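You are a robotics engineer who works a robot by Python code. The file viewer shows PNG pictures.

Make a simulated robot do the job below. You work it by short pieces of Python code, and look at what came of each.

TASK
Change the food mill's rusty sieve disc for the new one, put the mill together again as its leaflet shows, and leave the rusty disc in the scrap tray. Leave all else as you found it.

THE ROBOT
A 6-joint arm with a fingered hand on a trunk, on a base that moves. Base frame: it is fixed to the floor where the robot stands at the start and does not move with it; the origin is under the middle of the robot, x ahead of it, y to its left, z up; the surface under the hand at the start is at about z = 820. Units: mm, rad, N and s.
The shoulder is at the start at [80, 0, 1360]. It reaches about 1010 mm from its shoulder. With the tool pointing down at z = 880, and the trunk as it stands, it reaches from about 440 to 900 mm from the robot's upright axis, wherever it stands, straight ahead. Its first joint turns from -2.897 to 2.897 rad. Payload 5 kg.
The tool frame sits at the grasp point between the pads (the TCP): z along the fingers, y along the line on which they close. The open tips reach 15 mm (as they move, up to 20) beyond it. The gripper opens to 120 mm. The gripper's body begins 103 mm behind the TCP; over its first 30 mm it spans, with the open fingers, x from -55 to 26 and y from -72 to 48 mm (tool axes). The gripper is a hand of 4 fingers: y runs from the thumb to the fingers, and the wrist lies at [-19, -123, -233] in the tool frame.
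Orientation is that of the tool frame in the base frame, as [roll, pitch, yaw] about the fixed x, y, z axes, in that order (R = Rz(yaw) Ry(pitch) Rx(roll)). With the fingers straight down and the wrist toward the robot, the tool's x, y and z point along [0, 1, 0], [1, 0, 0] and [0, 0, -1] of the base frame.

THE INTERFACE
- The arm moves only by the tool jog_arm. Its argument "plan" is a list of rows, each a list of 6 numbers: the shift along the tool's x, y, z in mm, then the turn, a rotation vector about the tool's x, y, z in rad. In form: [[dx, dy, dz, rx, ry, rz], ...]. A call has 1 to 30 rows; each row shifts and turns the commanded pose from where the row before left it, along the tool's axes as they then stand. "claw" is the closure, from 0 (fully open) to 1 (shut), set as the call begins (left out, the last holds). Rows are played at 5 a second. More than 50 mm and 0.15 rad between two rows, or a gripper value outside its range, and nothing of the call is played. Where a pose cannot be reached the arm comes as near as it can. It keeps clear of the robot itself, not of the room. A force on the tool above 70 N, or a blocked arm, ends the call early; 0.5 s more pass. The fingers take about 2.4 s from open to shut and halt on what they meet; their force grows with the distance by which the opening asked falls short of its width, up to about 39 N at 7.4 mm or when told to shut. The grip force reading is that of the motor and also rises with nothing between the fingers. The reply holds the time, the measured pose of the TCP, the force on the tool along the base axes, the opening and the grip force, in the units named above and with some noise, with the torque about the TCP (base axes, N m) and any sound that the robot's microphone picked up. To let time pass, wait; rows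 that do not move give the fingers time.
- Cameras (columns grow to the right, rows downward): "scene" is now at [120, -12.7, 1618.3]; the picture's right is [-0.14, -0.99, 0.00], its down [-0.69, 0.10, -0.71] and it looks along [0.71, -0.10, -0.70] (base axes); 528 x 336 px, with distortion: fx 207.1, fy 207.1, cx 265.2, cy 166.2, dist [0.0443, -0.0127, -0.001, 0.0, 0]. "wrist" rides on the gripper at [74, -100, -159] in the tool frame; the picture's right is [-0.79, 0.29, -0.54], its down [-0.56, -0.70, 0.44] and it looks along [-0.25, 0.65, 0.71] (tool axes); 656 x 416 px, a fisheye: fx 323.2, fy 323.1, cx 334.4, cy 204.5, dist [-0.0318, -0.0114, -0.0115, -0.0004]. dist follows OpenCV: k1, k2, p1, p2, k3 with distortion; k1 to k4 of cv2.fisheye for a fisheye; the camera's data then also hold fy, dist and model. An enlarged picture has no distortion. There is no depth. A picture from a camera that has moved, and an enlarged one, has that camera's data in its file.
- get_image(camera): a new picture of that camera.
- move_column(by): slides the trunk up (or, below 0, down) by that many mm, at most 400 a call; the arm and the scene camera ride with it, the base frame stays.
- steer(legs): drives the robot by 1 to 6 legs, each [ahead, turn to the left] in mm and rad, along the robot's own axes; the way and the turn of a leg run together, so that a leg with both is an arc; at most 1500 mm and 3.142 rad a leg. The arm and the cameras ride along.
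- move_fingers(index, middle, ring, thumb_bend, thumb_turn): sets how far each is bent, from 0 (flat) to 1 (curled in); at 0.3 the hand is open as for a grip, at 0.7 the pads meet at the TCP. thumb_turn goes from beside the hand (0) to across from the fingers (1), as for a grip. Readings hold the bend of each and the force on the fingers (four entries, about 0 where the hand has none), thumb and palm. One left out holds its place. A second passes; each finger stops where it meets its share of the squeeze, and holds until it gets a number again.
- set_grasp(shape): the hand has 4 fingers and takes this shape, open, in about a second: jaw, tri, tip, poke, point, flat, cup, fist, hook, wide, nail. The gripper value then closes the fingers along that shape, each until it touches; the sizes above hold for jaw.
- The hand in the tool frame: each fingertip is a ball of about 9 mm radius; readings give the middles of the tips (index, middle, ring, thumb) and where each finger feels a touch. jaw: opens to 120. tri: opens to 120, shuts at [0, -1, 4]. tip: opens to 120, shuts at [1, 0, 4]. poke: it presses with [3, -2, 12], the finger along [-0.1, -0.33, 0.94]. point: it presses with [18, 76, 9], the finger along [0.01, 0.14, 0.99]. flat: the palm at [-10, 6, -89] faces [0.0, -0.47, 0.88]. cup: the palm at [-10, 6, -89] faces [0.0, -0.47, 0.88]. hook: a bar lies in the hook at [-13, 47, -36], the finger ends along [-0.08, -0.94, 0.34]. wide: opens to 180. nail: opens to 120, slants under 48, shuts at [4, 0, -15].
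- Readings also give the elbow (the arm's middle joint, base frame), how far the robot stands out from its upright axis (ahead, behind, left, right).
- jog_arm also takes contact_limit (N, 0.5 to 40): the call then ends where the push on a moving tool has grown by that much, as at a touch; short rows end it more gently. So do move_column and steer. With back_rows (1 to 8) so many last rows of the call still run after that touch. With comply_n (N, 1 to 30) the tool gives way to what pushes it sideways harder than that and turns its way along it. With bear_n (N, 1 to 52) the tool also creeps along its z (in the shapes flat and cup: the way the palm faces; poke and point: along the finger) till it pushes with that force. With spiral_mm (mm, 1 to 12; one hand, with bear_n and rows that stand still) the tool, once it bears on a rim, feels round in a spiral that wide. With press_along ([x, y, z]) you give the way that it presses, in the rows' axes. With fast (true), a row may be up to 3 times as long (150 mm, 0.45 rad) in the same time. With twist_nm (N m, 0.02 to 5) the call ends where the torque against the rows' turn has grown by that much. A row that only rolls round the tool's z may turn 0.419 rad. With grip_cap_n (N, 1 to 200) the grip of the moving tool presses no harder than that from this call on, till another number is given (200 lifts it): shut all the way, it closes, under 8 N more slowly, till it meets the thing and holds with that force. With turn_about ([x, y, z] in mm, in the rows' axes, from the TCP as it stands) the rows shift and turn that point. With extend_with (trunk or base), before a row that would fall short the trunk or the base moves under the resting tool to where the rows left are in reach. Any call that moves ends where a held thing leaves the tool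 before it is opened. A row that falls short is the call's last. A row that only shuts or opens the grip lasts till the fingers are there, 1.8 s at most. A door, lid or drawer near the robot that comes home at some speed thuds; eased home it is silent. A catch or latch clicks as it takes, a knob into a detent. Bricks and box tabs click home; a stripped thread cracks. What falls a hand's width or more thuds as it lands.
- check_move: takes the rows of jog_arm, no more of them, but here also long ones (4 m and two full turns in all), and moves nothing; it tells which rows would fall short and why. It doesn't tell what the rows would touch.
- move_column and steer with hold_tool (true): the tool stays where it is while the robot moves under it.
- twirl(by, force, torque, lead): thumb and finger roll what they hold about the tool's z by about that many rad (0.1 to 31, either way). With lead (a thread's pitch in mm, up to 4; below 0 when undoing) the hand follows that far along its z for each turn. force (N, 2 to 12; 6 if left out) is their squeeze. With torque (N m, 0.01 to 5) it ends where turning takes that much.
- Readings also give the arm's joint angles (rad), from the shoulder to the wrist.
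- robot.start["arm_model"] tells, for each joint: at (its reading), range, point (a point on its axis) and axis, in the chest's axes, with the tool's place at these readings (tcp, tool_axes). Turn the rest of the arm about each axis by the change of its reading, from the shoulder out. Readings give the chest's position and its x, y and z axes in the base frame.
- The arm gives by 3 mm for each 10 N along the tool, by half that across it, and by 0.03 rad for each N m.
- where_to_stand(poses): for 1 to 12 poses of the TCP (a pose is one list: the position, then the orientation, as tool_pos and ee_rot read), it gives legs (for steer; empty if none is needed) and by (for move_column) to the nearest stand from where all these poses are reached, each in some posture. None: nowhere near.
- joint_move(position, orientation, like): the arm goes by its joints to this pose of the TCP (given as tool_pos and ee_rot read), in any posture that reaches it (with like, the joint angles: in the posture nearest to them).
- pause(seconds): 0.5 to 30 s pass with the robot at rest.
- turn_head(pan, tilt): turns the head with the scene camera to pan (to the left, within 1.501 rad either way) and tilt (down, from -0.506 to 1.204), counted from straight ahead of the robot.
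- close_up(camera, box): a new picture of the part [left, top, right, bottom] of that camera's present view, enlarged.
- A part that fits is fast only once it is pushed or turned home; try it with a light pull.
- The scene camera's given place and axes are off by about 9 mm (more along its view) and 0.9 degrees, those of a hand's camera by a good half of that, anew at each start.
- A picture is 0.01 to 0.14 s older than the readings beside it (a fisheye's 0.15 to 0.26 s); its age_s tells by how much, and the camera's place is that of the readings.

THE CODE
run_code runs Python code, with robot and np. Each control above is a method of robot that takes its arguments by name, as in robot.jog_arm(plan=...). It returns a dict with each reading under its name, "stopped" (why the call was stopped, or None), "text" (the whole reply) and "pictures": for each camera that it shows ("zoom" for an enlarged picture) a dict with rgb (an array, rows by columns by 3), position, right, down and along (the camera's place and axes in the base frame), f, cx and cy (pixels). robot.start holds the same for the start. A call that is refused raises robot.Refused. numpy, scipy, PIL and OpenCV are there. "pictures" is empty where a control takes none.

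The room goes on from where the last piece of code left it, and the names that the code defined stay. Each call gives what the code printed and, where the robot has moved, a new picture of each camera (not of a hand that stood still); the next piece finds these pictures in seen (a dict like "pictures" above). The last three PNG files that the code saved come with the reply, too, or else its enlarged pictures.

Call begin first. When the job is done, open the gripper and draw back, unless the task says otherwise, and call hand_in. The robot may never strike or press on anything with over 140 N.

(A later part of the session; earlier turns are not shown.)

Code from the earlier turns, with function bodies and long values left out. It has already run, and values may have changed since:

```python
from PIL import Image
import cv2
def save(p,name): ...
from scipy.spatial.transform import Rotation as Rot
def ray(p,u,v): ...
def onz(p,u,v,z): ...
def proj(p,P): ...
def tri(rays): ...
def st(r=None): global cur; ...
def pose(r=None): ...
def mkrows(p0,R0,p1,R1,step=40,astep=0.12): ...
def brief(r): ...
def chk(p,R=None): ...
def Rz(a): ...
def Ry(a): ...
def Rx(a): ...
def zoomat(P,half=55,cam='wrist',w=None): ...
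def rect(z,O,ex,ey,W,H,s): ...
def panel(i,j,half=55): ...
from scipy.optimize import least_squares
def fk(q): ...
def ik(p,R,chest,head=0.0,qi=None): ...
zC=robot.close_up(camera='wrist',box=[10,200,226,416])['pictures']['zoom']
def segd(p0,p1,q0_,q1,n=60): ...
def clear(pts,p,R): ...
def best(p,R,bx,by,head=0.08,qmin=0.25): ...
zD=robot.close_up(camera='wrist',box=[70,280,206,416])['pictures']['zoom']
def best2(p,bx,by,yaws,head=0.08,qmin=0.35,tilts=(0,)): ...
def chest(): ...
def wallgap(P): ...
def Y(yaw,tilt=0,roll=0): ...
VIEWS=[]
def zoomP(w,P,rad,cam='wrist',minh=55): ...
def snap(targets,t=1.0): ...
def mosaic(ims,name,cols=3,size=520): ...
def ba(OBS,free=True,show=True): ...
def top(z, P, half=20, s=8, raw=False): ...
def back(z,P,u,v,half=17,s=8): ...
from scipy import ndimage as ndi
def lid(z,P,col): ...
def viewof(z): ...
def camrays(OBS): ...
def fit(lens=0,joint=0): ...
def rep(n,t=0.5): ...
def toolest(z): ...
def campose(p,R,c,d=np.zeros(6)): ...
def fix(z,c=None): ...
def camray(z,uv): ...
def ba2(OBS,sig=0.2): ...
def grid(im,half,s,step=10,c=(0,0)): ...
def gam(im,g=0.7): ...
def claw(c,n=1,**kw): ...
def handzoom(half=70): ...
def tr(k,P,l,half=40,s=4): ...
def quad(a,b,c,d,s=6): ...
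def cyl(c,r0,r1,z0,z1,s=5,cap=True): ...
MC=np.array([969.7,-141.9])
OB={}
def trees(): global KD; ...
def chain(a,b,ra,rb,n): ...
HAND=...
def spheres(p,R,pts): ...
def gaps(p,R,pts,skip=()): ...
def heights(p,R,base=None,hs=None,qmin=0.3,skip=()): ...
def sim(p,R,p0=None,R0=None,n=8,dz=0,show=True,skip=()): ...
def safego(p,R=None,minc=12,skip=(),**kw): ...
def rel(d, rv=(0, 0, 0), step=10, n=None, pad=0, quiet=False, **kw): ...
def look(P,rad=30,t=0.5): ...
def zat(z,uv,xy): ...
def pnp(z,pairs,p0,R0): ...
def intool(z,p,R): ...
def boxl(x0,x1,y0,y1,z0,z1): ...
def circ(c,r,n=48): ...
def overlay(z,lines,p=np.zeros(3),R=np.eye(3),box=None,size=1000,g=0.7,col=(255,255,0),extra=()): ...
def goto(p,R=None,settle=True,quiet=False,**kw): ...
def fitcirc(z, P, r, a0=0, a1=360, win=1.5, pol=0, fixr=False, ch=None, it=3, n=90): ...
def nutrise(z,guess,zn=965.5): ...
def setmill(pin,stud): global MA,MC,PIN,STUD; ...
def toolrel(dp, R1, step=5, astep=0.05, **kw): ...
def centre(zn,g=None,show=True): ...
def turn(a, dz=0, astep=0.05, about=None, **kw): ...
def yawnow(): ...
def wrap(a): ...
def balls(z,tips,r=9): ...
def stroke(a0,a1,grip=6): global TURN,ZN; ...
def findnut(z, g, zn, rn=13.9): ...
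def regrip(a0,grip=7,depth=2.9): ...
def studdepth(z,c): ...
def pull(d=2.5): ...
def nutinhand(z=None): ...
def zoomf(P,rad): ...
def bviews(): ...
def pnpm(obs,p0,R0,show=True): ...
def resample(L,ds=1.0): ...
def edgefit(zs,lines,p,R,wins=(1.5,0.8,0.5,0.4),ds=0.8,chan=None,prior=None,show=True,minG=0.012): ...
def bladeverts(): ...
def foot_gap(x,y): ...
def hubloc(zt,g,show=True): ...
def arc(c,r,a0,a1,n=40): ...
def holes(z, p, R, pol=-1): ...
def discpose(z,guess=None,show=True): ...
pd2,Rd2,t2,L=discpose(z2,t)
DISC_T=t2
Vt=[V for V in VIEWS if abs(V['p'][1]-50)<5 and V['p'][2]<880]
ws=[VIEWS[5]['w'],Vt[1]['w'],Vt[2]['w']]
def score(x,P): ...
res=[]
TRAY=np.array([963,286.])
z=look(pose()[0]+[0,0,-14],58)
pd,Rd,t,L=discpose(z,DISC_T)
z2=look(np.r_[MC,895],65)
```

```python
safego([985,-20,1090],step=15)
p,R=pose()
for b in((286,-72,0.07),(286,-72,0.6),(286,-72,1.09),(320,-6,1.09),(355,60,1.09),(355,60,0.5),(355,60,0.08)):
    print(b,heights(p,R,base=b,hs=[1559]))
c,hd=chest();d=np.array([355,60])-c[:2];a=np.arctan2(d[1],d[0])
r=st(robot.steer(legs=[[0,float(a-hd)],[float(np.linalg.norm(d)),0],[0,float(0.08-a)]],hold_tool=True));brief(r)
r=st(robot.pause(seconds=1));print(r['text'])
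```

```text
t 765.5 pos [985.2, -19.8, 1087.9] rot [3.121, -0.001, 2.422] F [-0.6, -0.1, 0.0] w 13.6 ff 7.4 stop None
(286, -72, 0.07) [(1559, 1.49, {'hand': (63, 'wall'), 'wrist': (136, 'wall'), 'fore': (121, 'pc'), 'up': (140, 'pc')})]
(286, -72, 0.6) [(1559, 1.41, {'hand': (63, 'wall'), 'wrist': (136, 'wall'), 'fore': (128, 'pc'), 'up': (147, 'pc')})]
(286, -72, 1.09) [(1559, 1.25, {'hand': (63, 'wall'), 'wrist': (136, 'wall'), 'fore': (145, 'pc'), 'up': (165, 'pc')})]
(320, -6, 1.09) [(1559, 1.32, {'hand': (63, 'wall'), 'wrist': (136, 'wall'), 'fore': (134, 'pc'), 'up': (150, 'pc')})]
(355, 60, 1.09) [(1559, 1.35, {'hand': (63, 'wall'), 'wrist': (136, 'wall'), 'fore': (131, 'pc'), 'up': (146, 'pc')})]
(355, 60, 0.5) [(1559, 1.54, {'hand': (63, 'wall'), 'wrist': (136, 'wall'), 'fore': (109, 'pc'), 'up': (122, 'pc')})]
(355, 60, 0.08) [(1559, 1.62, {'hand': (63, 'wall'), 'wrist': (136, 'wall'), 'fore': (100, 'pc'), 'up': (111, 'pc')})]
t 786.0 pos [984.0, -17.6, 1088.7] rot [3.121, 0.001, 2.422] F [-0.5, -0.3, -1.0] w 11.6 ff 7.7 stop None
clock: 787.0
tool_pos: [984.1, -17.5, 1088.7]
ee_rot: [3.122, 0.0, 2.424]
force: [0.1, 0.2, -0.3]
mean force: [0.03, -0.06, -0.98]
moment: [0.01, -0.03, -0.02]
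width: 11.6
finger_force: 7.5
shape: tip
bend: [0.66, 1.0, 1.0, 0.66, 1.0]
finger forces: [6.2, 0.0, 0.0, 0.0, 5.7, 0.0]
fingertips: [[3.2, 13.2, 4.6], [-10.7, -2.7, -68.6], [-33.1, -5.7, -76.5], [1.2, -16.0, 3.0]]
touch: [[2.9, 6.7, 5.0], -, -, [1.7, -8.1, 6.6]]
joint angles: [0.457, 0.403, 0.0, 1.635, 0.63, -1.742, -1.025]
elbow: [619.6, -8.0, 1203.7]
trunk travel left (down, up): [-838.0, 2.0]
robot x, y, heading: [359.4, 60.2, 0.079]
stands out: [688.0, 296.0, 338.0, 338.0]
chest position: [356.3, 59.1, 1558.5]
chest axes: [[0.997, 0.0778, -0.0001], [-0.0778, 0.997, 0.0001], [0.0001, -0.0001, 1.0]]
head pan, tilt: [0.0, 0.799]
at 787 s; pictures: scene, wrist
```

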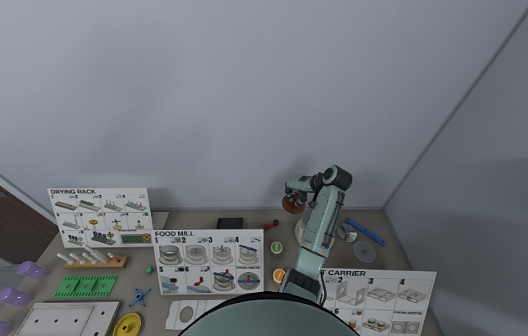

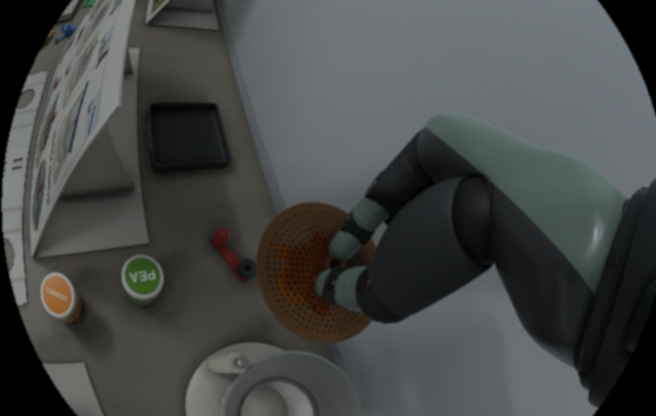

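```python
RT=Y(1.7,0.0)
sim([975,180,1000],RT);sim([967,282,900],RT,np.array([975,180,1000.]),RT,skip=('tray',))
safego([975,180,1000],RT,step=20,astep=0.07,settle=False)
safego([967,282,900],RT,step=15,skip=('tray',))
z=look(pose()[0]+[0,0,-30],95);print(cur['fingertips'],cur.get('touch'),cur['width'],cur['joint angles'])
pd,Rd,t,L=discpose(z,DISC_T)
mosaic([overlay(z,L,pd,Rd,size=700,g=.55),grid(gam(top(z,[963,286,840],80,4),.5),80,4,10)],'a.png',2,700)
```

```text
gaps {'hand': (61, 'wall'), 'wrist': (58, 'wall'), 'fore': (62, 'wall'), 'up': (111, 'pc')} ikerr 0.0 q [ 0.09  0.51  0.    1.21  0.65 -1.77 -1.59]
gaps {'hand': (35, 'fm'), 'wrist': (58, 'wall'), 'fore': (48, 'fm'), 'up': (137, 'pc')} ikerr 0.0 q [-0.09  0.55  0.    0.83  0.66 -1.4  -1.65]
t 790.5 pos [976.8, 181.3, 998.6] rot [-3.14, 0.0, -3.019] F [0.1, 0.1, 0.2] w 0.9 ff 0.0 stop stopped in row 13: the held thing left the tool; the commanded pose is now the measured one
t 790.5 pos [976.8, 181.3, 998.6] rot [-3.14, 0.0, -3.019] F [0.1, 0.1, 0.2] w 0.9 ff 0.0 stop stopped in row 13: the held thing left the tool; the commanded pose is now the measured one
t 791.6 pos [976.8, 180.9, 998.7] rot [-3.14, 0.0, -3.019] F [1.1, 0.6, 0.6] w 0.1 ff 8.3 stop stopped in row 1: the held thing left the tool; the commanded pose is now the measured one
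t 791.6 pos [976.8, 180.9, 998.7] rot [-3.14, 0.0, -3.019] F [1.1, 0.6, 0.6] w 0.1 ff 8.3 stop stopped in row 1: the held thing left the tool; the commanded pose is now the measured one
[[2.7, 7.1, 5.0], [-10.8, -2.9, -69.2], [-32.2, -6.4, -76.9], [0.0, -7.8, 2.6]] None 0.1 [0.086, 0.511, 0.0, 1.199, 0.653, -1.763, -1.588]
disc [973.8 174.5 986.8] normal [ 0.168 -0.024  0.986] in tool [ 4.1 -5.7 12. ] [-0.163 -0.045 -0.986]
at 792 s; pictures: scene, wrist, a.png
```

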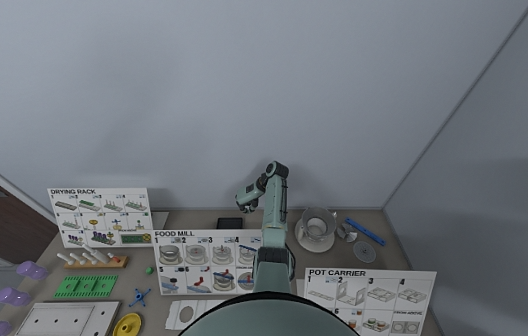

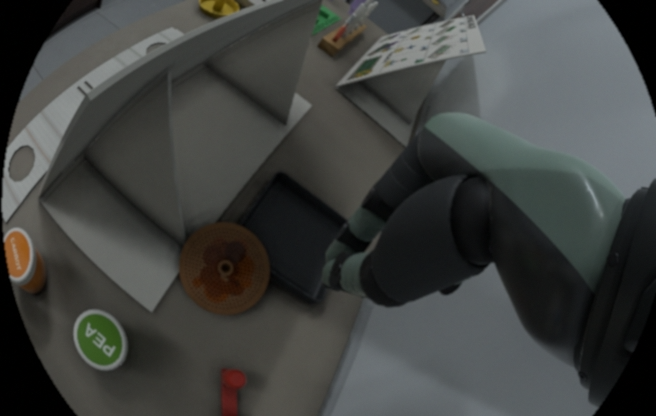

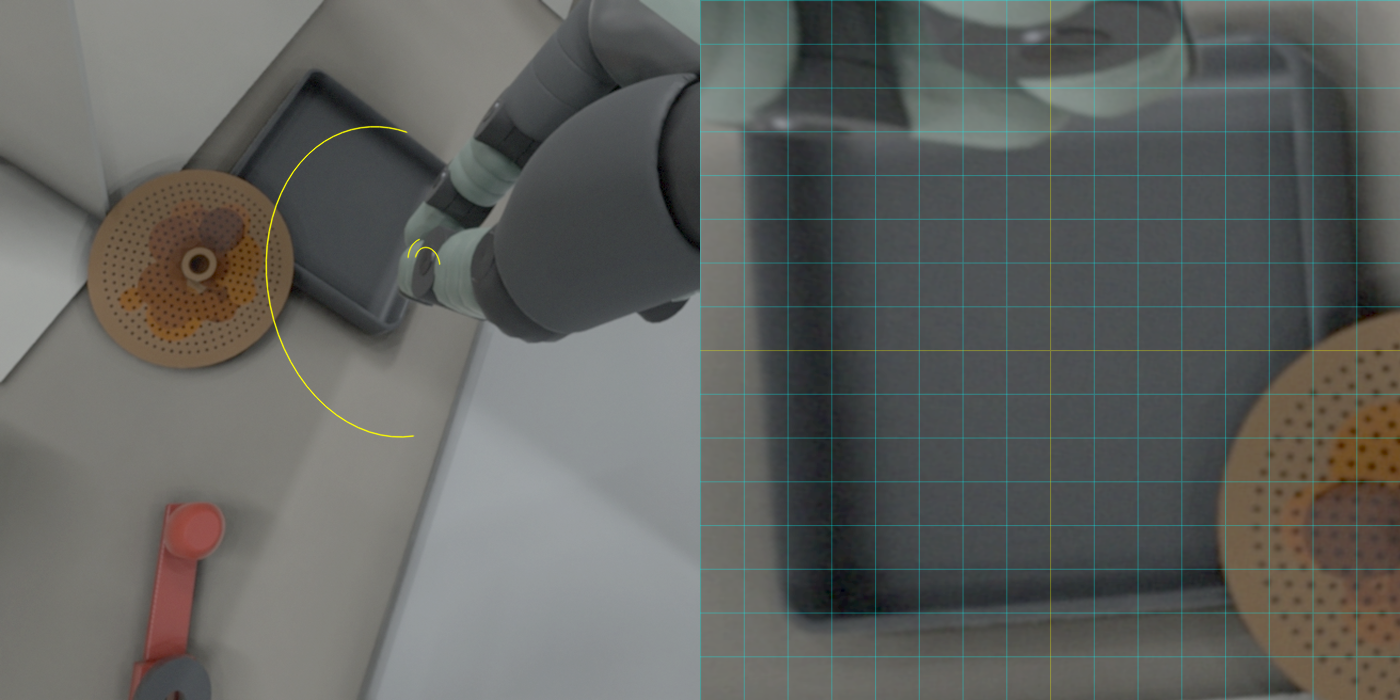

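```python
print(cur['text'].split('head pan')[1])
st(robot.set_grasp(shape='nail'));r=claw(0.76,3);print(r['fingertips'],r['width'])
RT2=dict(disc=([925,205,833],62),hub=([925,205,840],20))
nr=len(VIEWS);Va=snap(RT2,0.5)
p,R=pose();zh=zoomf(p+R@[3,-15,-15],38)
safego([985,130,990],Y(1.15));Vb=snap(RT2,0.5)
mosaic([gam(Va['disc']['rgb'],.55),gam(Vb['disc']['rgb'],.55),overlay(zh,balls(zh,[r['fingertips'][0],r['fingertips'][3]]),size=656,g=.55)],'a.png',3,656)
```

```text
, tilt: [0.0, 0.799]
[[4.2, 23.2, -15.2], [-11.6, -4.2, -56.2], [-32.8, -7.6, -64.6], [3.1, -23.9, -16.7]] 29.0
t 798.5 pos [984.3, 129.4, 991.3] rot [3.139, -0.002, 2.723] F [0.0, -0.5, 0.6] w 28.6 ff 0.2 stop None
at 799 s; pictures: scene, wrist, a.png
```

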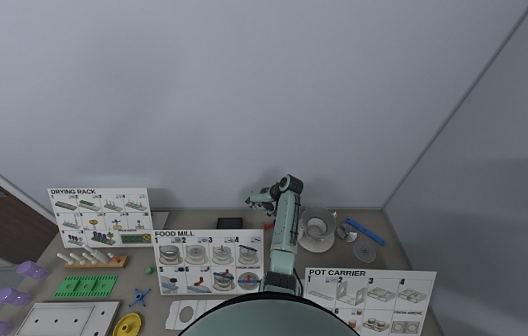

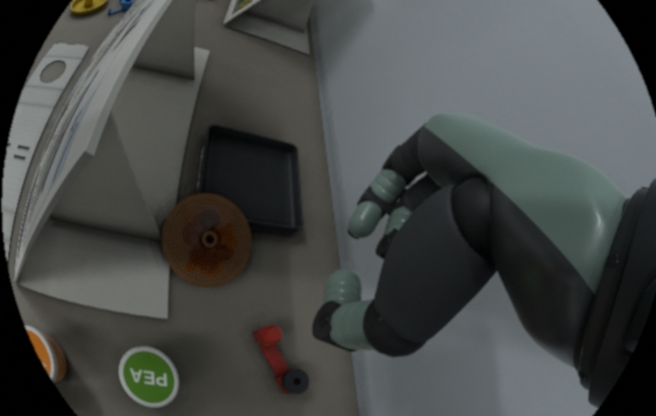

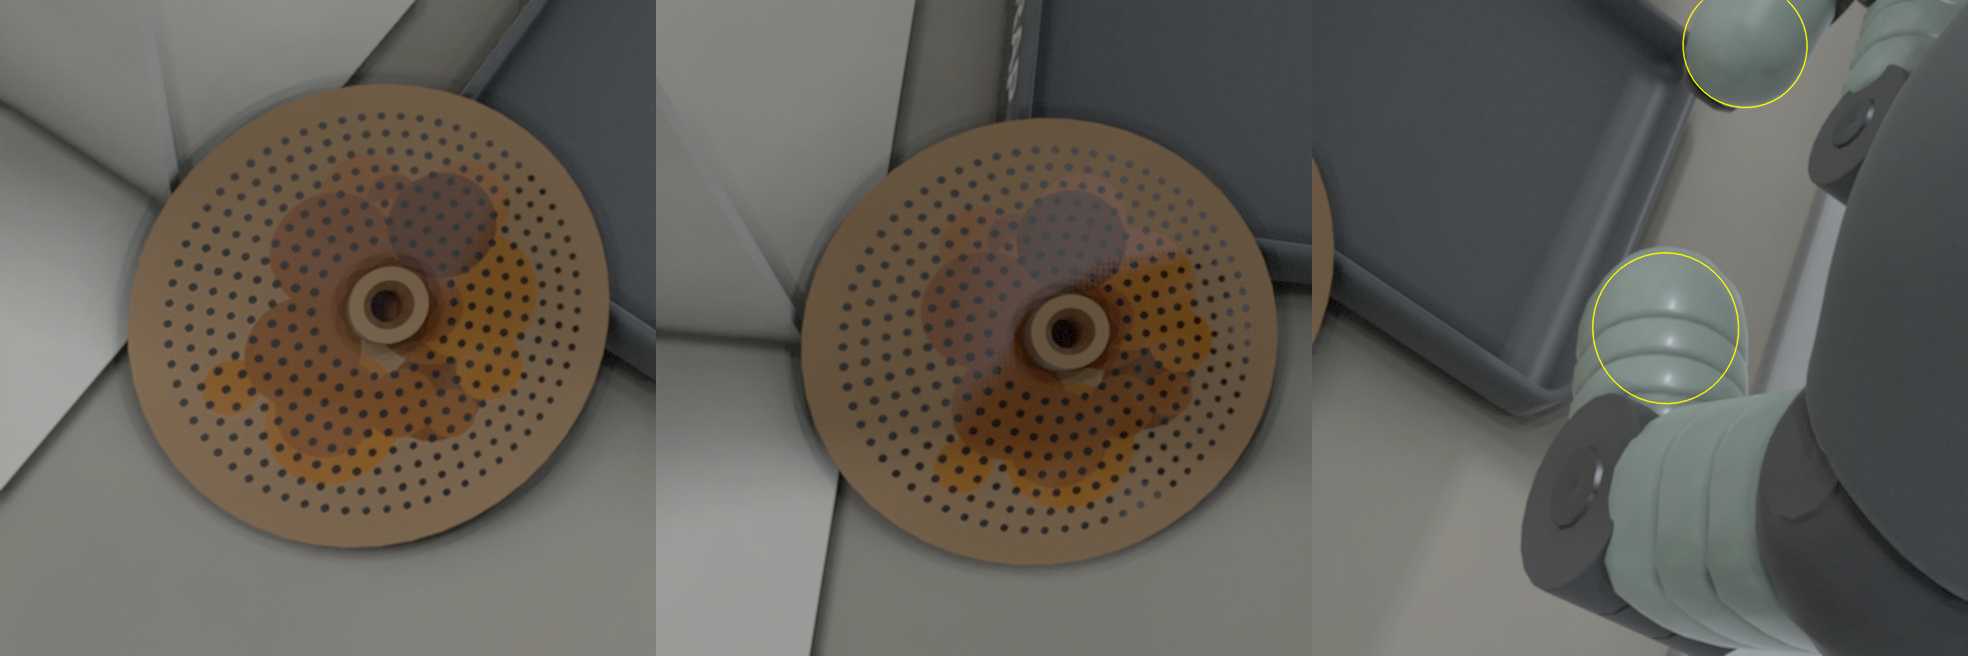

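```python
Ph,e=tri([ray(fix(Va['disc']),389,305),ray(fix(Vb['disc']),1070-656,332)]);print(Ph,e)
DL=[circ((0,0,0),50),circ((0,0,11.7),5.13),circ((0,0,11.7),8)]
def yawprior(R0): return lambda P,Rn:np.array([150*(Rot.from_matrix(R0.T@Rn).as_rotvec()[2])])
# outline points from the rust colour
def outline(z):
    im=np.asarray(z['rgb']).astype(float);m=(im[...,0]-im[...,2])>0.2*im[...,0];m=ndi.binary_fill_holes(ndi.binary_opening(m,iterations=2));L,n=ndi.label(m);j=np.argmax(np.bincount(L.ravel())[1:])+1
    return max(cv2.findContours((L==j).astype(np.uint8),cv2.RETR_EXTERNAL,cv2.CHAIN_APPROX_NONE)[0],key=len)[::12,0].astype(float)
RY=[ray(fix(V['disc']),*uv) for V in(Va,Vb) for uv in outline(V['disc'])]
def f(x):
    n=np.array([x[3],x[4],1]);n/=np.linalg.norm(n)
    return np.r_[[np.linalg.norm(o+d*((x[:3]-o)@n)/(d@n)-x[:3])-50 for o,d in RY],(x[:3]+11.7*n-Ph)*1]
s=least_squares(f,np.r_[Ph-[0,0,11],-0.15,-0.2],loss='soft_l1',f_scale=0.3);n=np.r_[s.x[3:],1];n/=np.linalg.norm(n)
Rd=Rot.align_vectors([n],[[0,0,1]])[0].as_matrix()
pd,Rd=edgefit([Va['disc'],Vb['disc']],DL,s.x[:3],Rd,prior=yawprior(Rd),minG=0.006);n=Rd[:,2];print(pd,n,np.degrees(np.arccos(n[2])))
Image.fromarray(np.hstack([overlay(V['disc'],DL,pd,Rd,size=656,g=.55) for V in(Va,Vb)])).save('a.png')
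# the thumb's knuckle in the nail shape
pz,Rz_=toolest(zh);o,d=ray(fix(zh),1580-1312,487);o=Rz_.T@(o-pz);d=Rz_.T@d
for xx in(13,15): print(o+d*(xx-o[0])/d[0])
print('strut foot',tri([ray(fix(Va['disc']),170,200),ray(fix(Vb['disc']),797-656,328)]))
Rn_=Rot.align_vectors([n],[[0,0,1]])[0].as_matrix()
for y_ in(0.8,1.2,1.5,1.8,2.1):
    R=Rn_@Y(y_);P=pd+n*(-4);print(y_,heights(P,R,hs=list(range(1560,1400,-10)),qmin=0.38,skip=('tray',))[:1])
    R=Y(y_);print('   upright',heights(P,R,hs=list(range(1560,1400,-10)),qmin=0.38,skip=('tray',))[:1])
```

```text
[924.677 193.661 838.664] [0.08296855502835529, 0.08296855502838224]
edge pos [923.9 194.5 834.1] rpy [16.9  1.9  0.9] n 929 med 0.153
[923.931 194.534 834.137] [ 0.036 -0.29   0.956] 17.01230096862088
[ 13.    -52.218 -29.398]
[ 15.    -54.007 -33.649]
strut foot (array([872.943, 192.524, 816.605]), [0.8417797753301941, 0.8417797753301735])
0.8 [(1560, 1.07, {'hand': (-12, 'fm'), 'wrist': (36, 'fm'), 'fore': (27, 'fm'), 'up': (169, 'pc')})]
   upright [(1560, 1.27, {'hand': (-11, 'fm'), 'wrist': (-25, 'fm'), 'fore': (-31, 'fm'), 'up': (192, 'pc')})]
1.2 [(1560, 0.8, {'hand': (17, 'fm'), 'wrist': (57, 'pots'), 'fore': (40, 'fm'), 'up': (130, 'pc')})]
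   upright [(1560, 1.1, {'hand': (-18, 'fm'), 'wrist': (19, 'fm'), 'fore': (-12, 'fm'), 'up': (160, 'pc')})]
1.5 [(1560, 0.47, {'hand': (42, 'pots'), 'wrist': (49, 'mill'), 'fore': (40, 'fm'), 'up': (125, 'pc')})]
   upright [(1560, 0.92, {'hand': (8, 'fm'), 'wrist': (52, 'fm'), 'fore': (-8, 'fm'), 'up': (140, 'pc')})]
1.8 [(1530, 0.41, {'hand': (36, 'crank'), 'wrist': (62, 'mill'), 'fore': (34, 'fm'), 'up': (115, 'pc')})]
   upright [(1560, 0.68, {'hand': (48, 'fm'), 'wrist': (85, 'fm'), 'fore': (2, 'fm'), 'up': (140, 'pc')})]
2.1 [(1500, 0.4, {'hand': (26, 'crank'), 'wrist': (59, 'wall'), 'fore': (25, 'fm'), 'up': (110, 'pc')})]
   upright [(1550, 0.39, {'hand': (42, 'fm'), 'wrist': (63, 'wall'), 'fore': (27, 'fm'), 'up': (164, 'fm')})]
at 799 s; pictures: a.png
```

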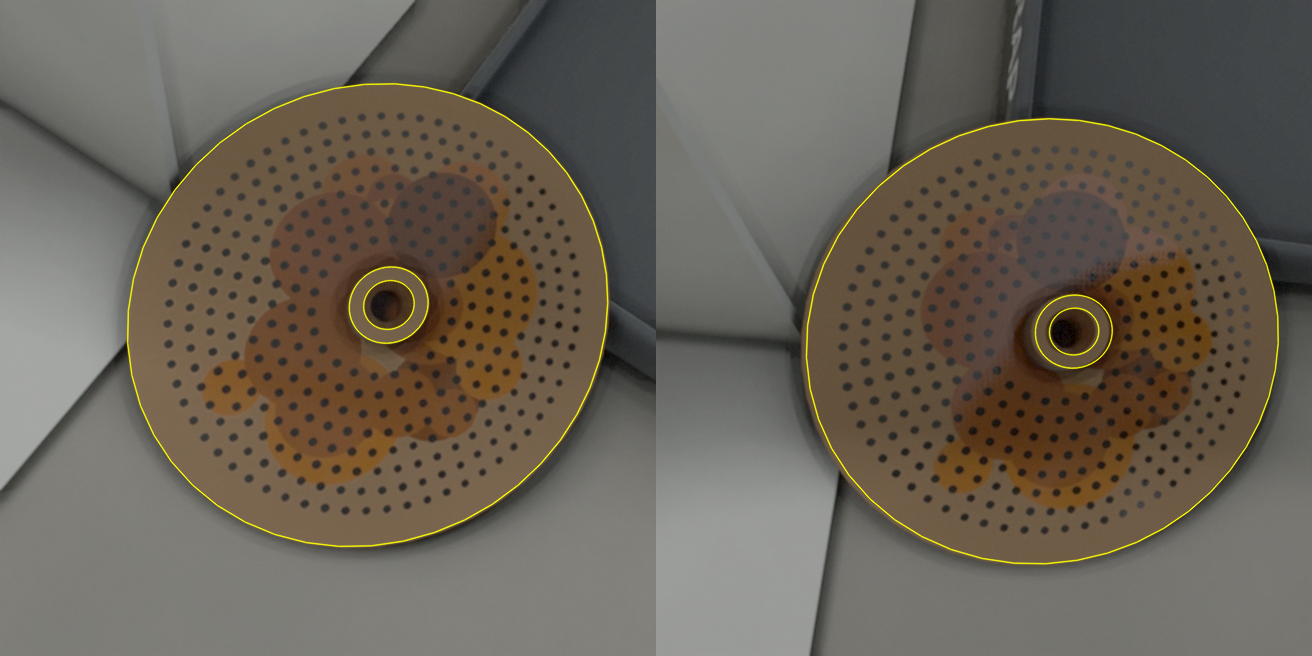

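```python
RDN=Rn_@Y(1.45,-0.02);PN=np.array([3.6,-0.4,-5.0])  # middle between the nails
DP=(pd.copy(),Rd.copy());nD=n.copy()
def tcp_for(P,R,off): return np.array(P,float)-R@off
sim(tcp_for(pd+nD*110,RDN,PN),RDN);sim(tcp_for(pd,RDN,PN),RDN,tcp_for(pd+nD*110,RDN,PN),RDN,skip=('tray',))
safego(tcp_for(pd+nD*110,RDN,PN),RDN,step=20,astep=0.08)
safego(tcp_for(pd+nD*35,RDN,PN),RDN,step=12,skip=('tray',))
z=look(pd,60);zh=zoomf(pd+nD*10,22)
DL2=[arc((0,0,0),50,60,330),circ((0,0,11.7),5.13),circ((0,0,11.7),8)]
pd,Rd=edgefit([z,zh],DL,pd,Rd,wins=(3,2,1,0.6,0.4),prior=yawprior(Rd),minG=0.006);print(Rd[:,2],intool(z,pd,Rd)[0],intool(z,pd,Rd)[1][:,2],cur['fingertips'],cur['width'])
Image.fromarray(np.hstack([overlay(i,DL,pd,Rd,size=656,g=.55) for i in(z,zh)])).save('a.png')
```

```text
gaps {'hand': (40, 'fm'), 'wrist': (80, 'fm'), 'fore': (53, 'pc'), 'up': (123, 'pc')} ikerr 0.0 q [ 0.26  0.36  0.    1.1   0.95 -1.6  -1.64]
gaps {'hand': (41, 'pots'), 'wrist': (43, 'mill'), 'fore': (42, 'fm'), 'up': (118, 'pc')} ikerr 0.0 q [ 0.2   0.54  0.    0.46  1.01 -1.29 -1.99]
t 801.1 pos [932.7, 163.4, 933.7] rot [2.833, -0.071, 3.021] F [-0.6, -0.5, 0.9] w 28.6 ff 0.0 stop None
t 803.6 pos [926.8, 186.5, 861.8] rot [2.834, -0.071, 3.04] F [-0.8, 0.0, -1.2] w 28.6 ff 0.1 stop None
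edge pos [922.9 194.1 835.4] rpy [16.6  1.1  0.7] n 645 med 0.058
[ 0.022 -0.285  0.958] [ 3.518 -1.503 27.759] [ 0.018  0.023 -1.   ] [[4.1, 24.7, -14.7], [-12.1, -4.8, -56.0], [-32.8, -7.6, -64.6], [3.1, -23.9, -16.7]] 28.6
at 804 s; pictures: scene, wrist, a.png
```

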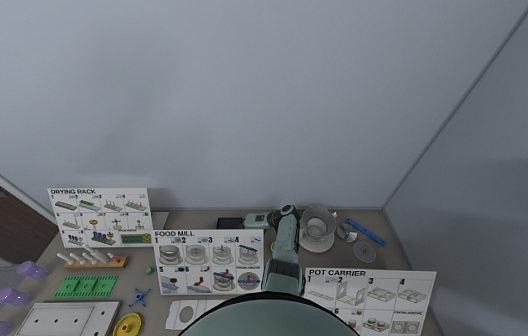

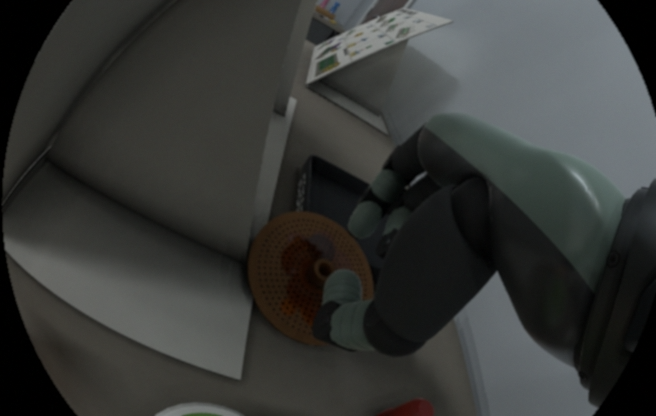

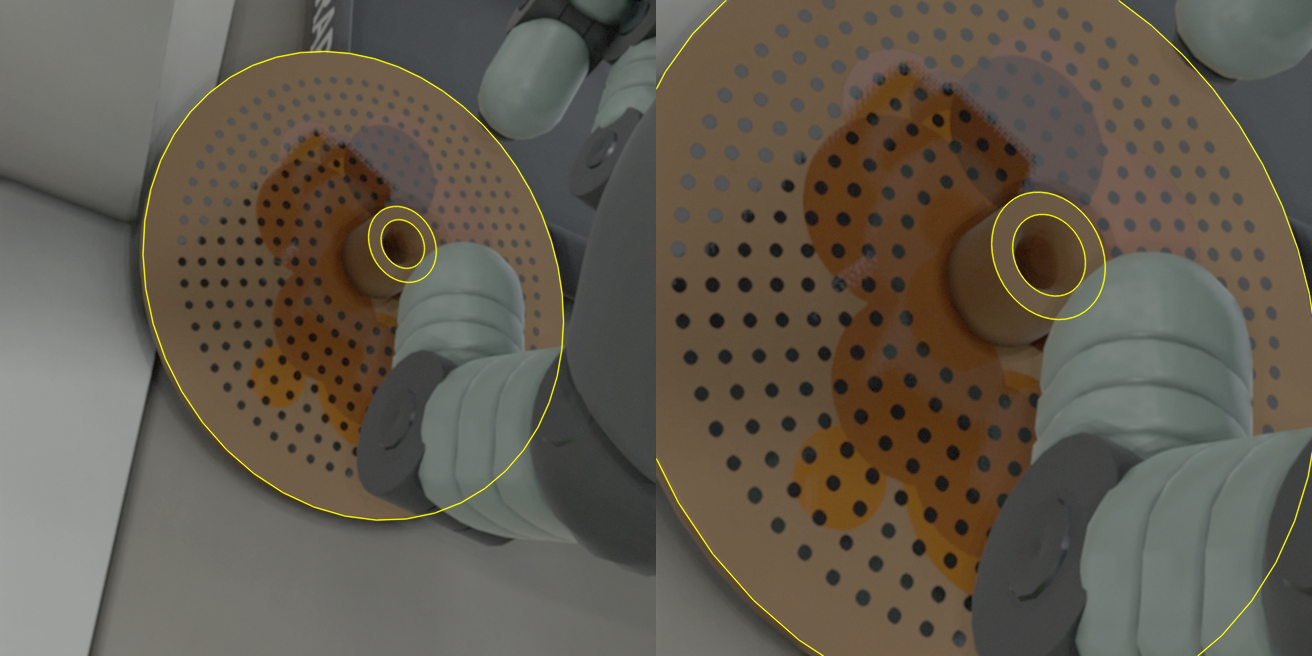

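```python
nD=Rd[:,2].copy();R=pose()[1]
rel(-nD*24+R@[0.5,-0.4,0],step=4,contact_limit=2)
r=rel(-nD*14,step=1,contact_limit=2)
z=look(pd,60);zh=zoomf(pd+nD*10,22);print(cur['mean force'],cur['finger forces'],cur.get('touch'),cur['fingertips'],cur['joint angles'])
pd,Rd=edgefit([z,zh],DL,pd,Rd,wins=(2,1,0.6,0.4),prior=yawprior(Rd),minG=0.006);print(Rd[:,2],intool(z,pd,Rd)[0],intool(z,pd,Rd)[1][:,2])
Image.fromarray(np.hstack([overlay(i,DL,pd,Rd,size=656,g=.55) for i in(z,zh)])).save('a.png')
```

```text
t 805.9 pos [927.1, 193.1, 841.8] rot [2.834, -0.071, 3.04] F [-0.7, -0.2, 0.3] w 28.6 ff 0.1 stop None
t 809.2 pos [926.4, 197.2, 831.1] rot [2.834, -0.071, 3.04] F [-0.8, -0.6, 0.6] w 29.2 ff 0.1 stop stopped in row 14: the force on the tool changed by as much as was asked; the commanded pose now lies on the row's line, as far along as the tool got
[0.03, -0.17, 1.15] [1.6, 0.0, 0.0, 0.1, 0.1, 0.0] [[8.2, 18.0, -5.6], None, None, None] [[3.8, 24.1, -15.4], [-12.1, -4.8, -56.0], [-32.8, -7.6, -64.6], [3.1, -23.9, -16.7]] [0.195, 0.541, 0.0, 0.457, 1.007, -1.302, -1.998]
edge pos [923.  193.5 836.4] rpy [16.5  0.7  0.5] n 437 med 0.047
[ 0.015 -0.284  0.959] [ 3.338 -1.207 -6.195] [ 0.025  0.025 -0.999]
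at 810 s; pictures: scene, wrist, a.png
```

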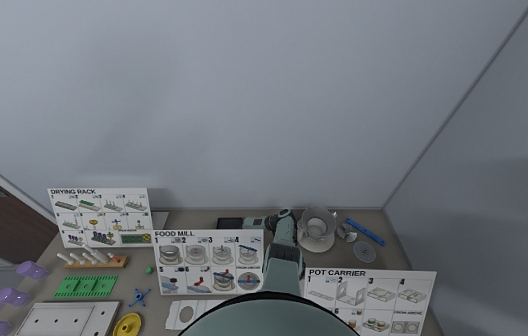

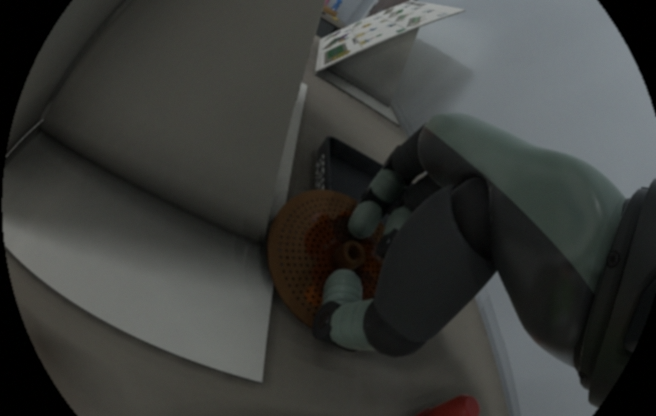

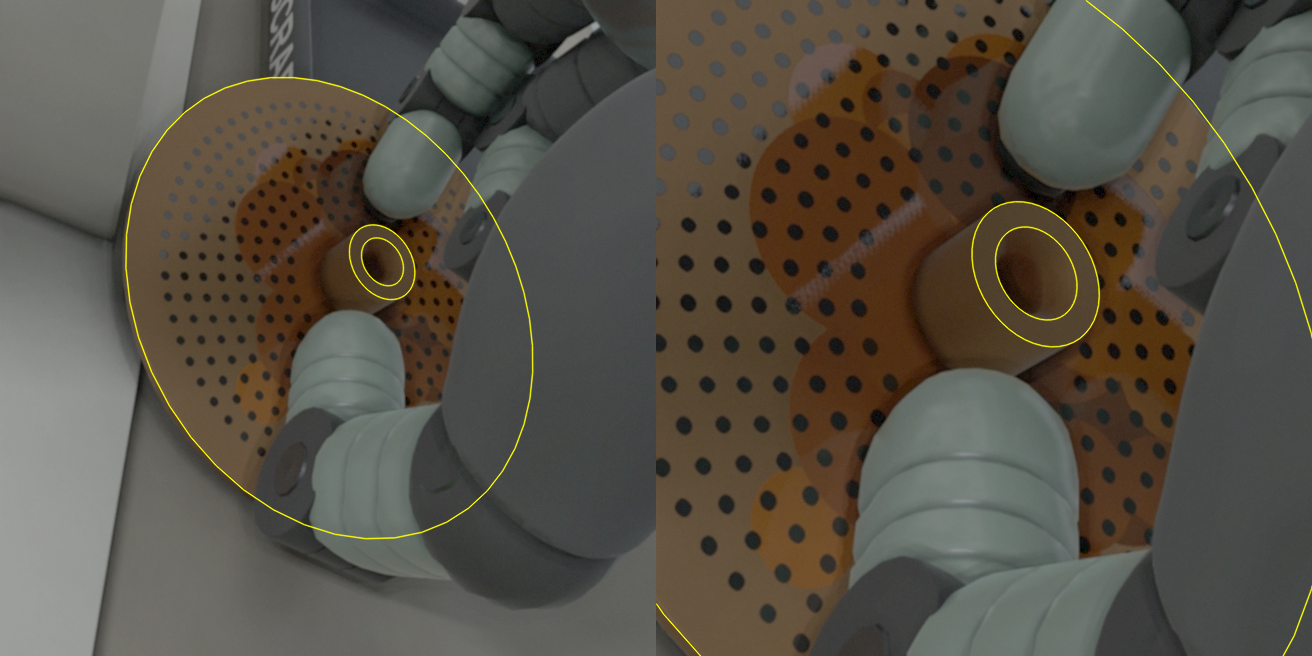

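```python
r=claw(1.0,6,grip_cap_n=8);brief(r);print(r['fingertips'],r['finger forces'],r.get('touch'),r.get('mean force'))
r=rel(nD*8,step=2,pad=2,contact_limit=6);print(r['fingertips'],r['finger forces'],r.get('touch'),r.get('mean force'))
DL3=[arc((0,0,0),50,-65,120),arc((0,0,11.7),5.13,-180,60),arc((0,0,11.7),8,-40,40)]
def dheld(t=None,show=True):
    p,R=pose();t=t or (np.array([3.6,-0.5,-6.]),np.diag([1,-1,-1.]))
    z=look(p+R@t[0],58);zh=zoomf(p+R@(t[0]-[0,0,8]),20);p,R=toolest(z)
    pd,Rd=edgefit([z,zh],DL3,p+R@t[0],R@t[1],wins=(2.5,1.5,0.8,0.5,0.4),prior=yawprior(R@t[1]),minG=0.006,show=False);t=intool(z,pd,Rd)
    if show: print('t',cur['clock'],'disc',pd.round(1),Rd[:,2].round(3),'tool',t[0].round(1),t[1][:,2].round(3),'w',cur['width'],cur['fingertips'][0],cur['fingertips'][3],cur.get('touch'),cur['mean force'])
    return z,zh,pd,Rd,t
z,zh,pd,Rd,t=dheld()
st(robot.pause(seconds=20))
z2,zh2,pd2,Rd2,t=dheld(t)
mosaic([overlay(i,DL3,a,b,size=560,g=.55) for i,a,b in((z,pd,Rd),(zh,pd,Rd),(z2,pd2,Rd2),(zh2,pd2,Rd2))],'a.png',2,560)
```

```text
t 812.2 pos [926.4, 197.3, 830.7] rot [2.834, -0.071, 3.04] F [-0.9, -0.3, -0.9] w 10.8 ff 8.1 stop None
[[5.1, 11.8, -15.1], [-12.0, -4.0, -69.2], [-33.2, -7.2, -75.8], [2.7, -17.7, -16.6]] [5.6, 0.1, 0.0, 0.0, 6.0, 0.0] [[5.5, 5.7, -14.8], None, None, [2.5, -10.1, -16.7]] [-0.08, -0.09, 0.68]
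t 813.6 pos [927.6, 193.6, 838.9] rot [2.834, -0.071, 3.04] F [0.2, -0.1, 0.0] w 10.7 ff 7.5 stop None
[[5.1, 11.8, -15.1], [-12.7, -2.2, -69.4], [-33.0, -6.0, -76.6], [2.7, -17.7, -16.6]] [5.5, 0.0, 0.0, 0.0, 5.8, 0.0] [[4.9, 5.7, -15.4], None, None, [3.1, -9.6, -17.8]] [0.1, -0.51, -0.83]
t 814.1 disc [924.1 188.8 844.8] [-0.024 -0.291  0.956] tool [ 3.6 -2.7 -7.5] [ 0.062  0.011 -0.998] w 10.7 [5.1, 11.8, -15.1] [2.7, -17.7, -16.6] [[5.0, 6.2, -14.6], None, None, [3.5, -10.4, -17.2]] [-0.11, -0.28, -0.84]
t 834.6 disc [923.9 189.1 844.3] [-0.019 -0.296  0.955] tool [ 3.7 -2.6 -6.9] [ 0.057  0.006 -0.998] w 9.6 [5.1, 11.8, -15.1] [3.3, -17.0, -17.2] [[4.7, 5.8, -15.2], None, None, [2.9, -9.6, -15.9]] [0.05, 0.43, -0.86]
at 835 s; pictures: scene, wrist, a.png
```

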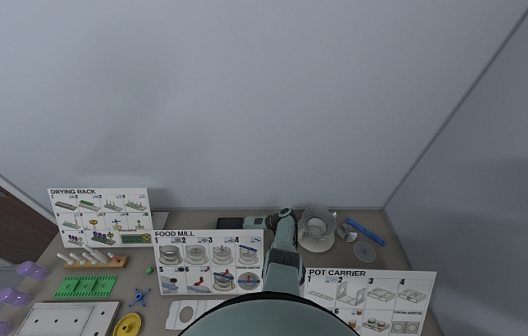

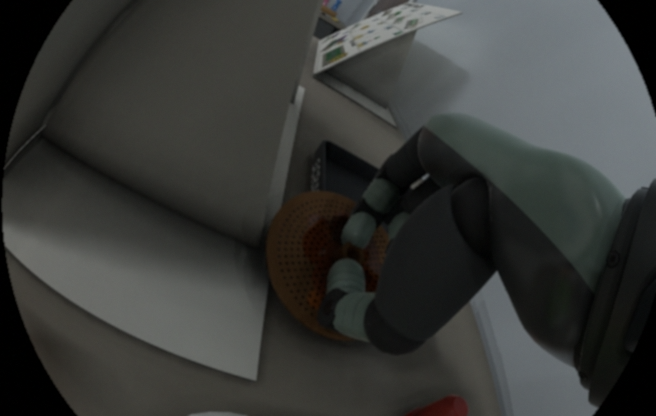

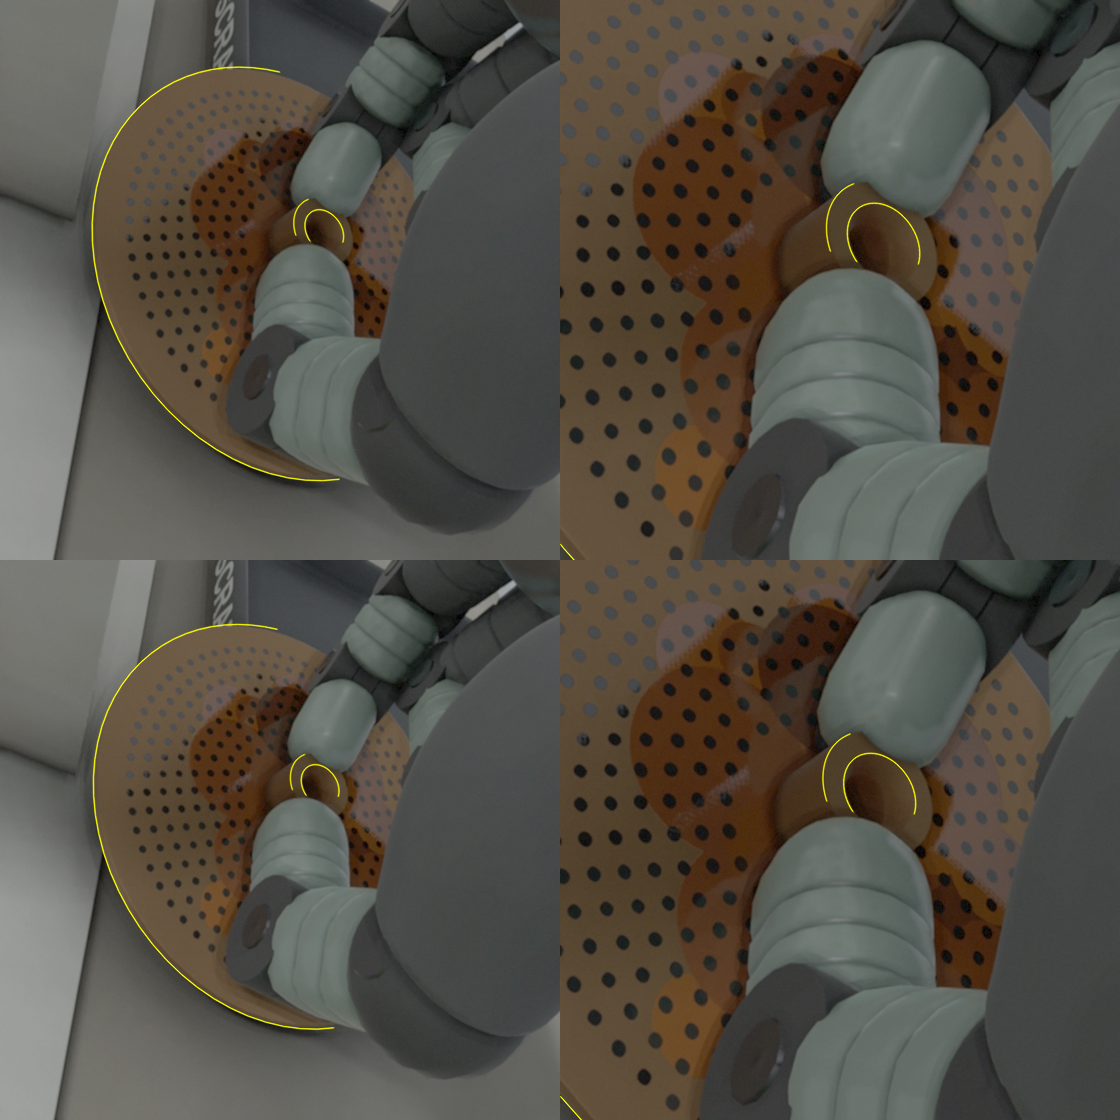

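```python
DT2=t
HAND0=HAND.copy()
for y_ in(1.7,1.85,2.0):
  for tl,ro in((0,0),(0.1,0),(0,0.08),(0.1,0.08),(0.18,0)):
    R=Y(y_,tl,ro);P=np.array([967,284,826+50*np.hypot(tl,ro)])-R@DT2[0]
    print(y_,tl,ro,P.round(0),heights(P,R,hs=list(range(1560,1440,-5)),qmin=0.36,skip=('tray',))[:1])
```

```text
1.7 0 0 [970. 287. 819.] [(1525, 0.42, {'hand': (52, 'fm'), 'wrist': (55, 'wall'), 'fore': (16, 'fm'), 'up': (145, 'fm')})]
1.7 0.1 0 [970. 286. 824.] [(1540, 0.4, {'hand': (52, 'fm'), 'wrist': (56, 'wall'), 'fore': (30, 'fm'), 'up': (159, 'fm')})]
1.7 0 0.08 [970. 287. 823.] [(1505, 0.39, {'hand': (46, 'wall'), 'wrist': (37, 'wall'), 'fore': (22, 'fm'), 'up': (132, 'fm')})]
1.7 0.1 0.08 [970. 286. 825.] [(1515, 0.41, {'hand': (47, 'wall'), 'wrist': (38, 'wall'), 'fore': (31, 'fm'), 'up': (141, 'fm')})]
1.7 0.18 0 [971. 286. 828.] [(1550, 0.37, {'hand': (52, 'fm'), 'wrist': (58, 'wall'), 'fore': (41, 'fm'), 'up': (169, 'fm')})]
1.85 0 0 [970. 287. 819.] [(1505, 0.36, {'hand': (49, 'wall'), 'wrist': (38, 'wall'), 'fore': (24, 'fm'), 'up': (133, 'fm')})]
1.85 0.1 0 [970. 287. 824.] [(1520, 0.42, {'hand': (53, 'wall'), 'wrist': (42, 'wall'), 'fore': (30, 'fm'), 'up': (144, 'fm')})]
1.85 0 0.08 [969. 287. 823.] [(1480, 0.4, {'hand': (36, 'wall'), 'wrist': (20, 'wall'), 'fore': (23, 'fm'), 'up': (116, 'fm')})]
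1.85 0.1 0.08 [970. 287. 825.] [(1495, 0.41, {'hand': (39, 'wall'), 'wrist': (25, 'wall'), 'fore': (29, 'wall'), 'up': (128, 'fm')})]
1.85 0.18 0 [970. 286. 828.] [(1535, 0.37, {'hand': (56, 'wall'), 'wrist': (46, 'wall'), 'fore': (43, 'fm'), 'up': (159, 'fm')})]
2.0 0 0 [969. 288. 819.] [(1480, 0.39, {'hand': (39, 'wall'), 'wrist': (21, 'wall'), 'fore': (22, 'fm'), 'up': (116, 'fm')})]
2.0 0.1 0 [970. 287. 824.] [(1500, 0.44, {'hand': (45, 'wall'), 'wrist': (29, 'wall'), 'fore': (30, 'fm'), 'up': (131, 'fm')})]
2.0 0 0.08 [969. 288. 823.] [(1455, 0.39, {'hand': (26, 'wall'), 'wrist': (4, 'wall'), 'fore': (8, 'wall'), 'up': (101, 'fm')})]
2.0 0.1 0.08 [969. 287. 825.] [(1475, 0.4, {'hand': (32, 'wall'), 'wrist': (12, 'wall'), 'fore': (16, 'wall'), 'up': (116, 'fm')})]
2.0 0.18 0 [970. 287. 828.] [(1520, 0.37, {'hand': (50, 'wall'), 'wrist': (36, 'wall'), 'fore': (40, 'wall'), 'up': (150, 'fm')})]
at 835 s; pictures: none, as the robot has not moved
```

```python
RT=Y(1.8,0.06);P1=np.array([966,285,872.])-RT@DT2[0]
p,R=pose()
sim(p+[0,0,80],R,skip=('tray',));sim(P1,RT,p+[0,0,42],R,dz=-38,skip=('tray',));sim(P1-[0,0,43],RT,P1,RT,dz=-38,skip=('tray',))
rel([0,0,80],step=16)
r=st(robot.move_column(by=-38));brief(r)
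if not r['stopped']:
    r=safego(P1,RT,step=12,astep=0.06,skip=('tray',))
    z,zh,pd,Rd,t=dheld(DT2);zt=zoomf([963,286,840],100)
    mosaic([overlay(zt,[circ([pd[0],pd[1],840],50)],size=700,g=.5),grid(gam(top(zt,[963,286,840],80,4),.5),80,4,10)],'a.png',2,700)
```

```text
gaps {'hand': (27, 'fm'), 'wrist': (55, 'mill'), 'fore': (44, 'fm'), 'up': (120, 'pc')} ikerr 0.0 q [ 0.2   0.36  0.    1.06  0.95 -1.54 -1.65]
gaps {'hand': (27, 'fm'), 'wrist': (46, 'wall'), 'fore': (-4, 'fm'), 'up': (109, 'pc')} ikerr 0.0 q [-0.13  0.6   0.    0.77  0.59 -1.42 -1.7 ]
gaps {'hand': (55, 'wall'), 'wrist': (46, 'wall'), 'fore': (21, 'fm'), 'up': (143, 'fm')} ikerr 0.0 q [-0.13  0.72  0.    0.41  0.63 -1.22 -1.84]
t 836.0 pos [926.7, 193.6, 918.5] rot [2.839, -0.067, 3.039] F [0.1, 0.2, -1.0] w 9.6 ff 7.5 stop None
t 837.1 pos [924.9, 194.0, 881.4] rot [2.835, -0.07, 3.04] F [-0.2, -0.5, -0.8] w 9.6 ff 8.2 stop None
gaps {'hand': (25, 'fm'), 'wrist': (46, 'wall'), 'fore': (-4, 'fm'), 'up': (111, 'pc')} ikerr 0.0 q [-0.13  0.61  0.    0.76  0.59 -1.42 -1.7 ]
Traceback (most recent call last):
  File "code91", line 8, in <module>
    r=safego(P1,RT,step=12,astep=0.06,skip=('tray',))
  File "code31", line 70, in safego
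    sim(p,R,skip=skip); raise RuntimeError('unsafe move')
                        ^^^^^^^^^^^^^^^^^^^^^^^^^^^^^^^^^
RuntimeError: unsafe move
at 837 s; pictures: scene, wrist
```

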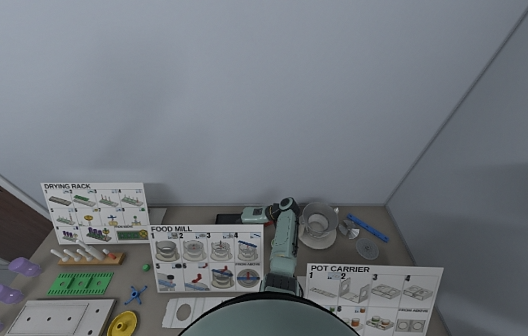

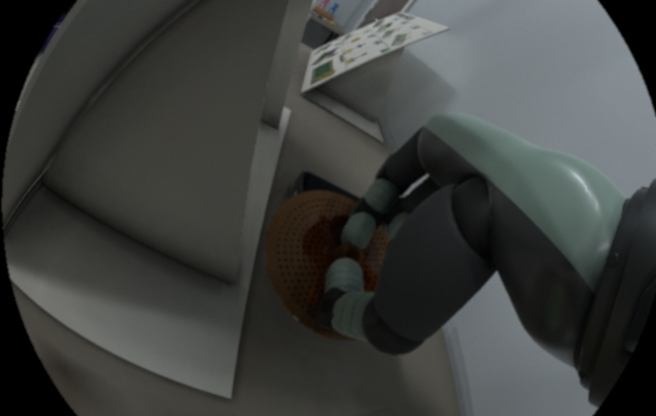

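```python
p,R=pose();res=[]
for W in([985,215,890],[995,230,900],[1000,250,900],[985,215,920],[995,240,930]):
  for y_,tl in((1.7,-0.15),(1.8,-0.05),(1.7,0.06),(1.5,-0.1)):
    RW_=Y(y_,tl);W=np.array(W,float)
    a=sim(W,RW_,p,R,n=8,show=False,skip=('tray',));b=sim(P1,RT,W,RW_,n=8,show=False,skip=('tray',))
    m=min(min(v[0] for v in a[0].values()),min(v[0] for v in b[0].values()))
    if max(a[1],b[1])<1 and min(a[2],b[2])>0.3: res.append((m,W.tolist(),y_,tl))
res.sort(reverse=True);print(res[:5])
m,W,y_,tl=res[0]
if m>=18:
    safego(W,Y(y_,tl),step=14,astep=0.07,skip=('tray',),settle=False)
    r=safego(P1,RT,step=14,astep=0.07,skip=('tray',))
    z,zh,pd,Rd,t=dheld(DT2);zt=zoomf([963,286,840],100)
    mosaic([overlay(zt,[circ([pd[0],pd[1],840],50)],size=700,g=.5),grid(gam(top(zt,[963,286,840],80,4),.5),80,4,10)],'a.png',2,700)
```

```text
[(27, [995.0, 240.0, 930.0], 1.7, -0.15), (27, [985.0, 215.0, 920.0], 1.8, -0.05), (27, [985.0, 215.0, 920.0], 1.7, -0.15), (26, [995.0, 230.0, 900.0], 1.7, -0.15), (26, [985.0, 215.0, 890.0], 1.7, -0.15)]
t 838.9 pos [996.1, 240.6, 928.6] rot [2.995, 0.001, -3.014] F [0.0, 1.2, -1.2] w 9.6 ff 7.8 stop None
t 841.0 pos [970.0, 287.8, 863.9] rot [-3.083, -0.002, -2.914] F [0.5, 0.4, -0.8] w 10.0 ff 7.9 stop None
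t 841.5 disc [966.4 283.6 871.4] [-0.069  0.077  0.995] tool [ 4.  -2.7 -7.1] [ 0.05   0.033 -0.998] w 10.0 [5.1, 11.8, -15.1] [3.8, -17.1, -17.1] [[5.6, 5.8, -15.5], None, None, [4.3, -9.5, -16.2]] [-0.32, -0.43, -1.07]
at 841 s; pictures: scene, wrist, a.png
```

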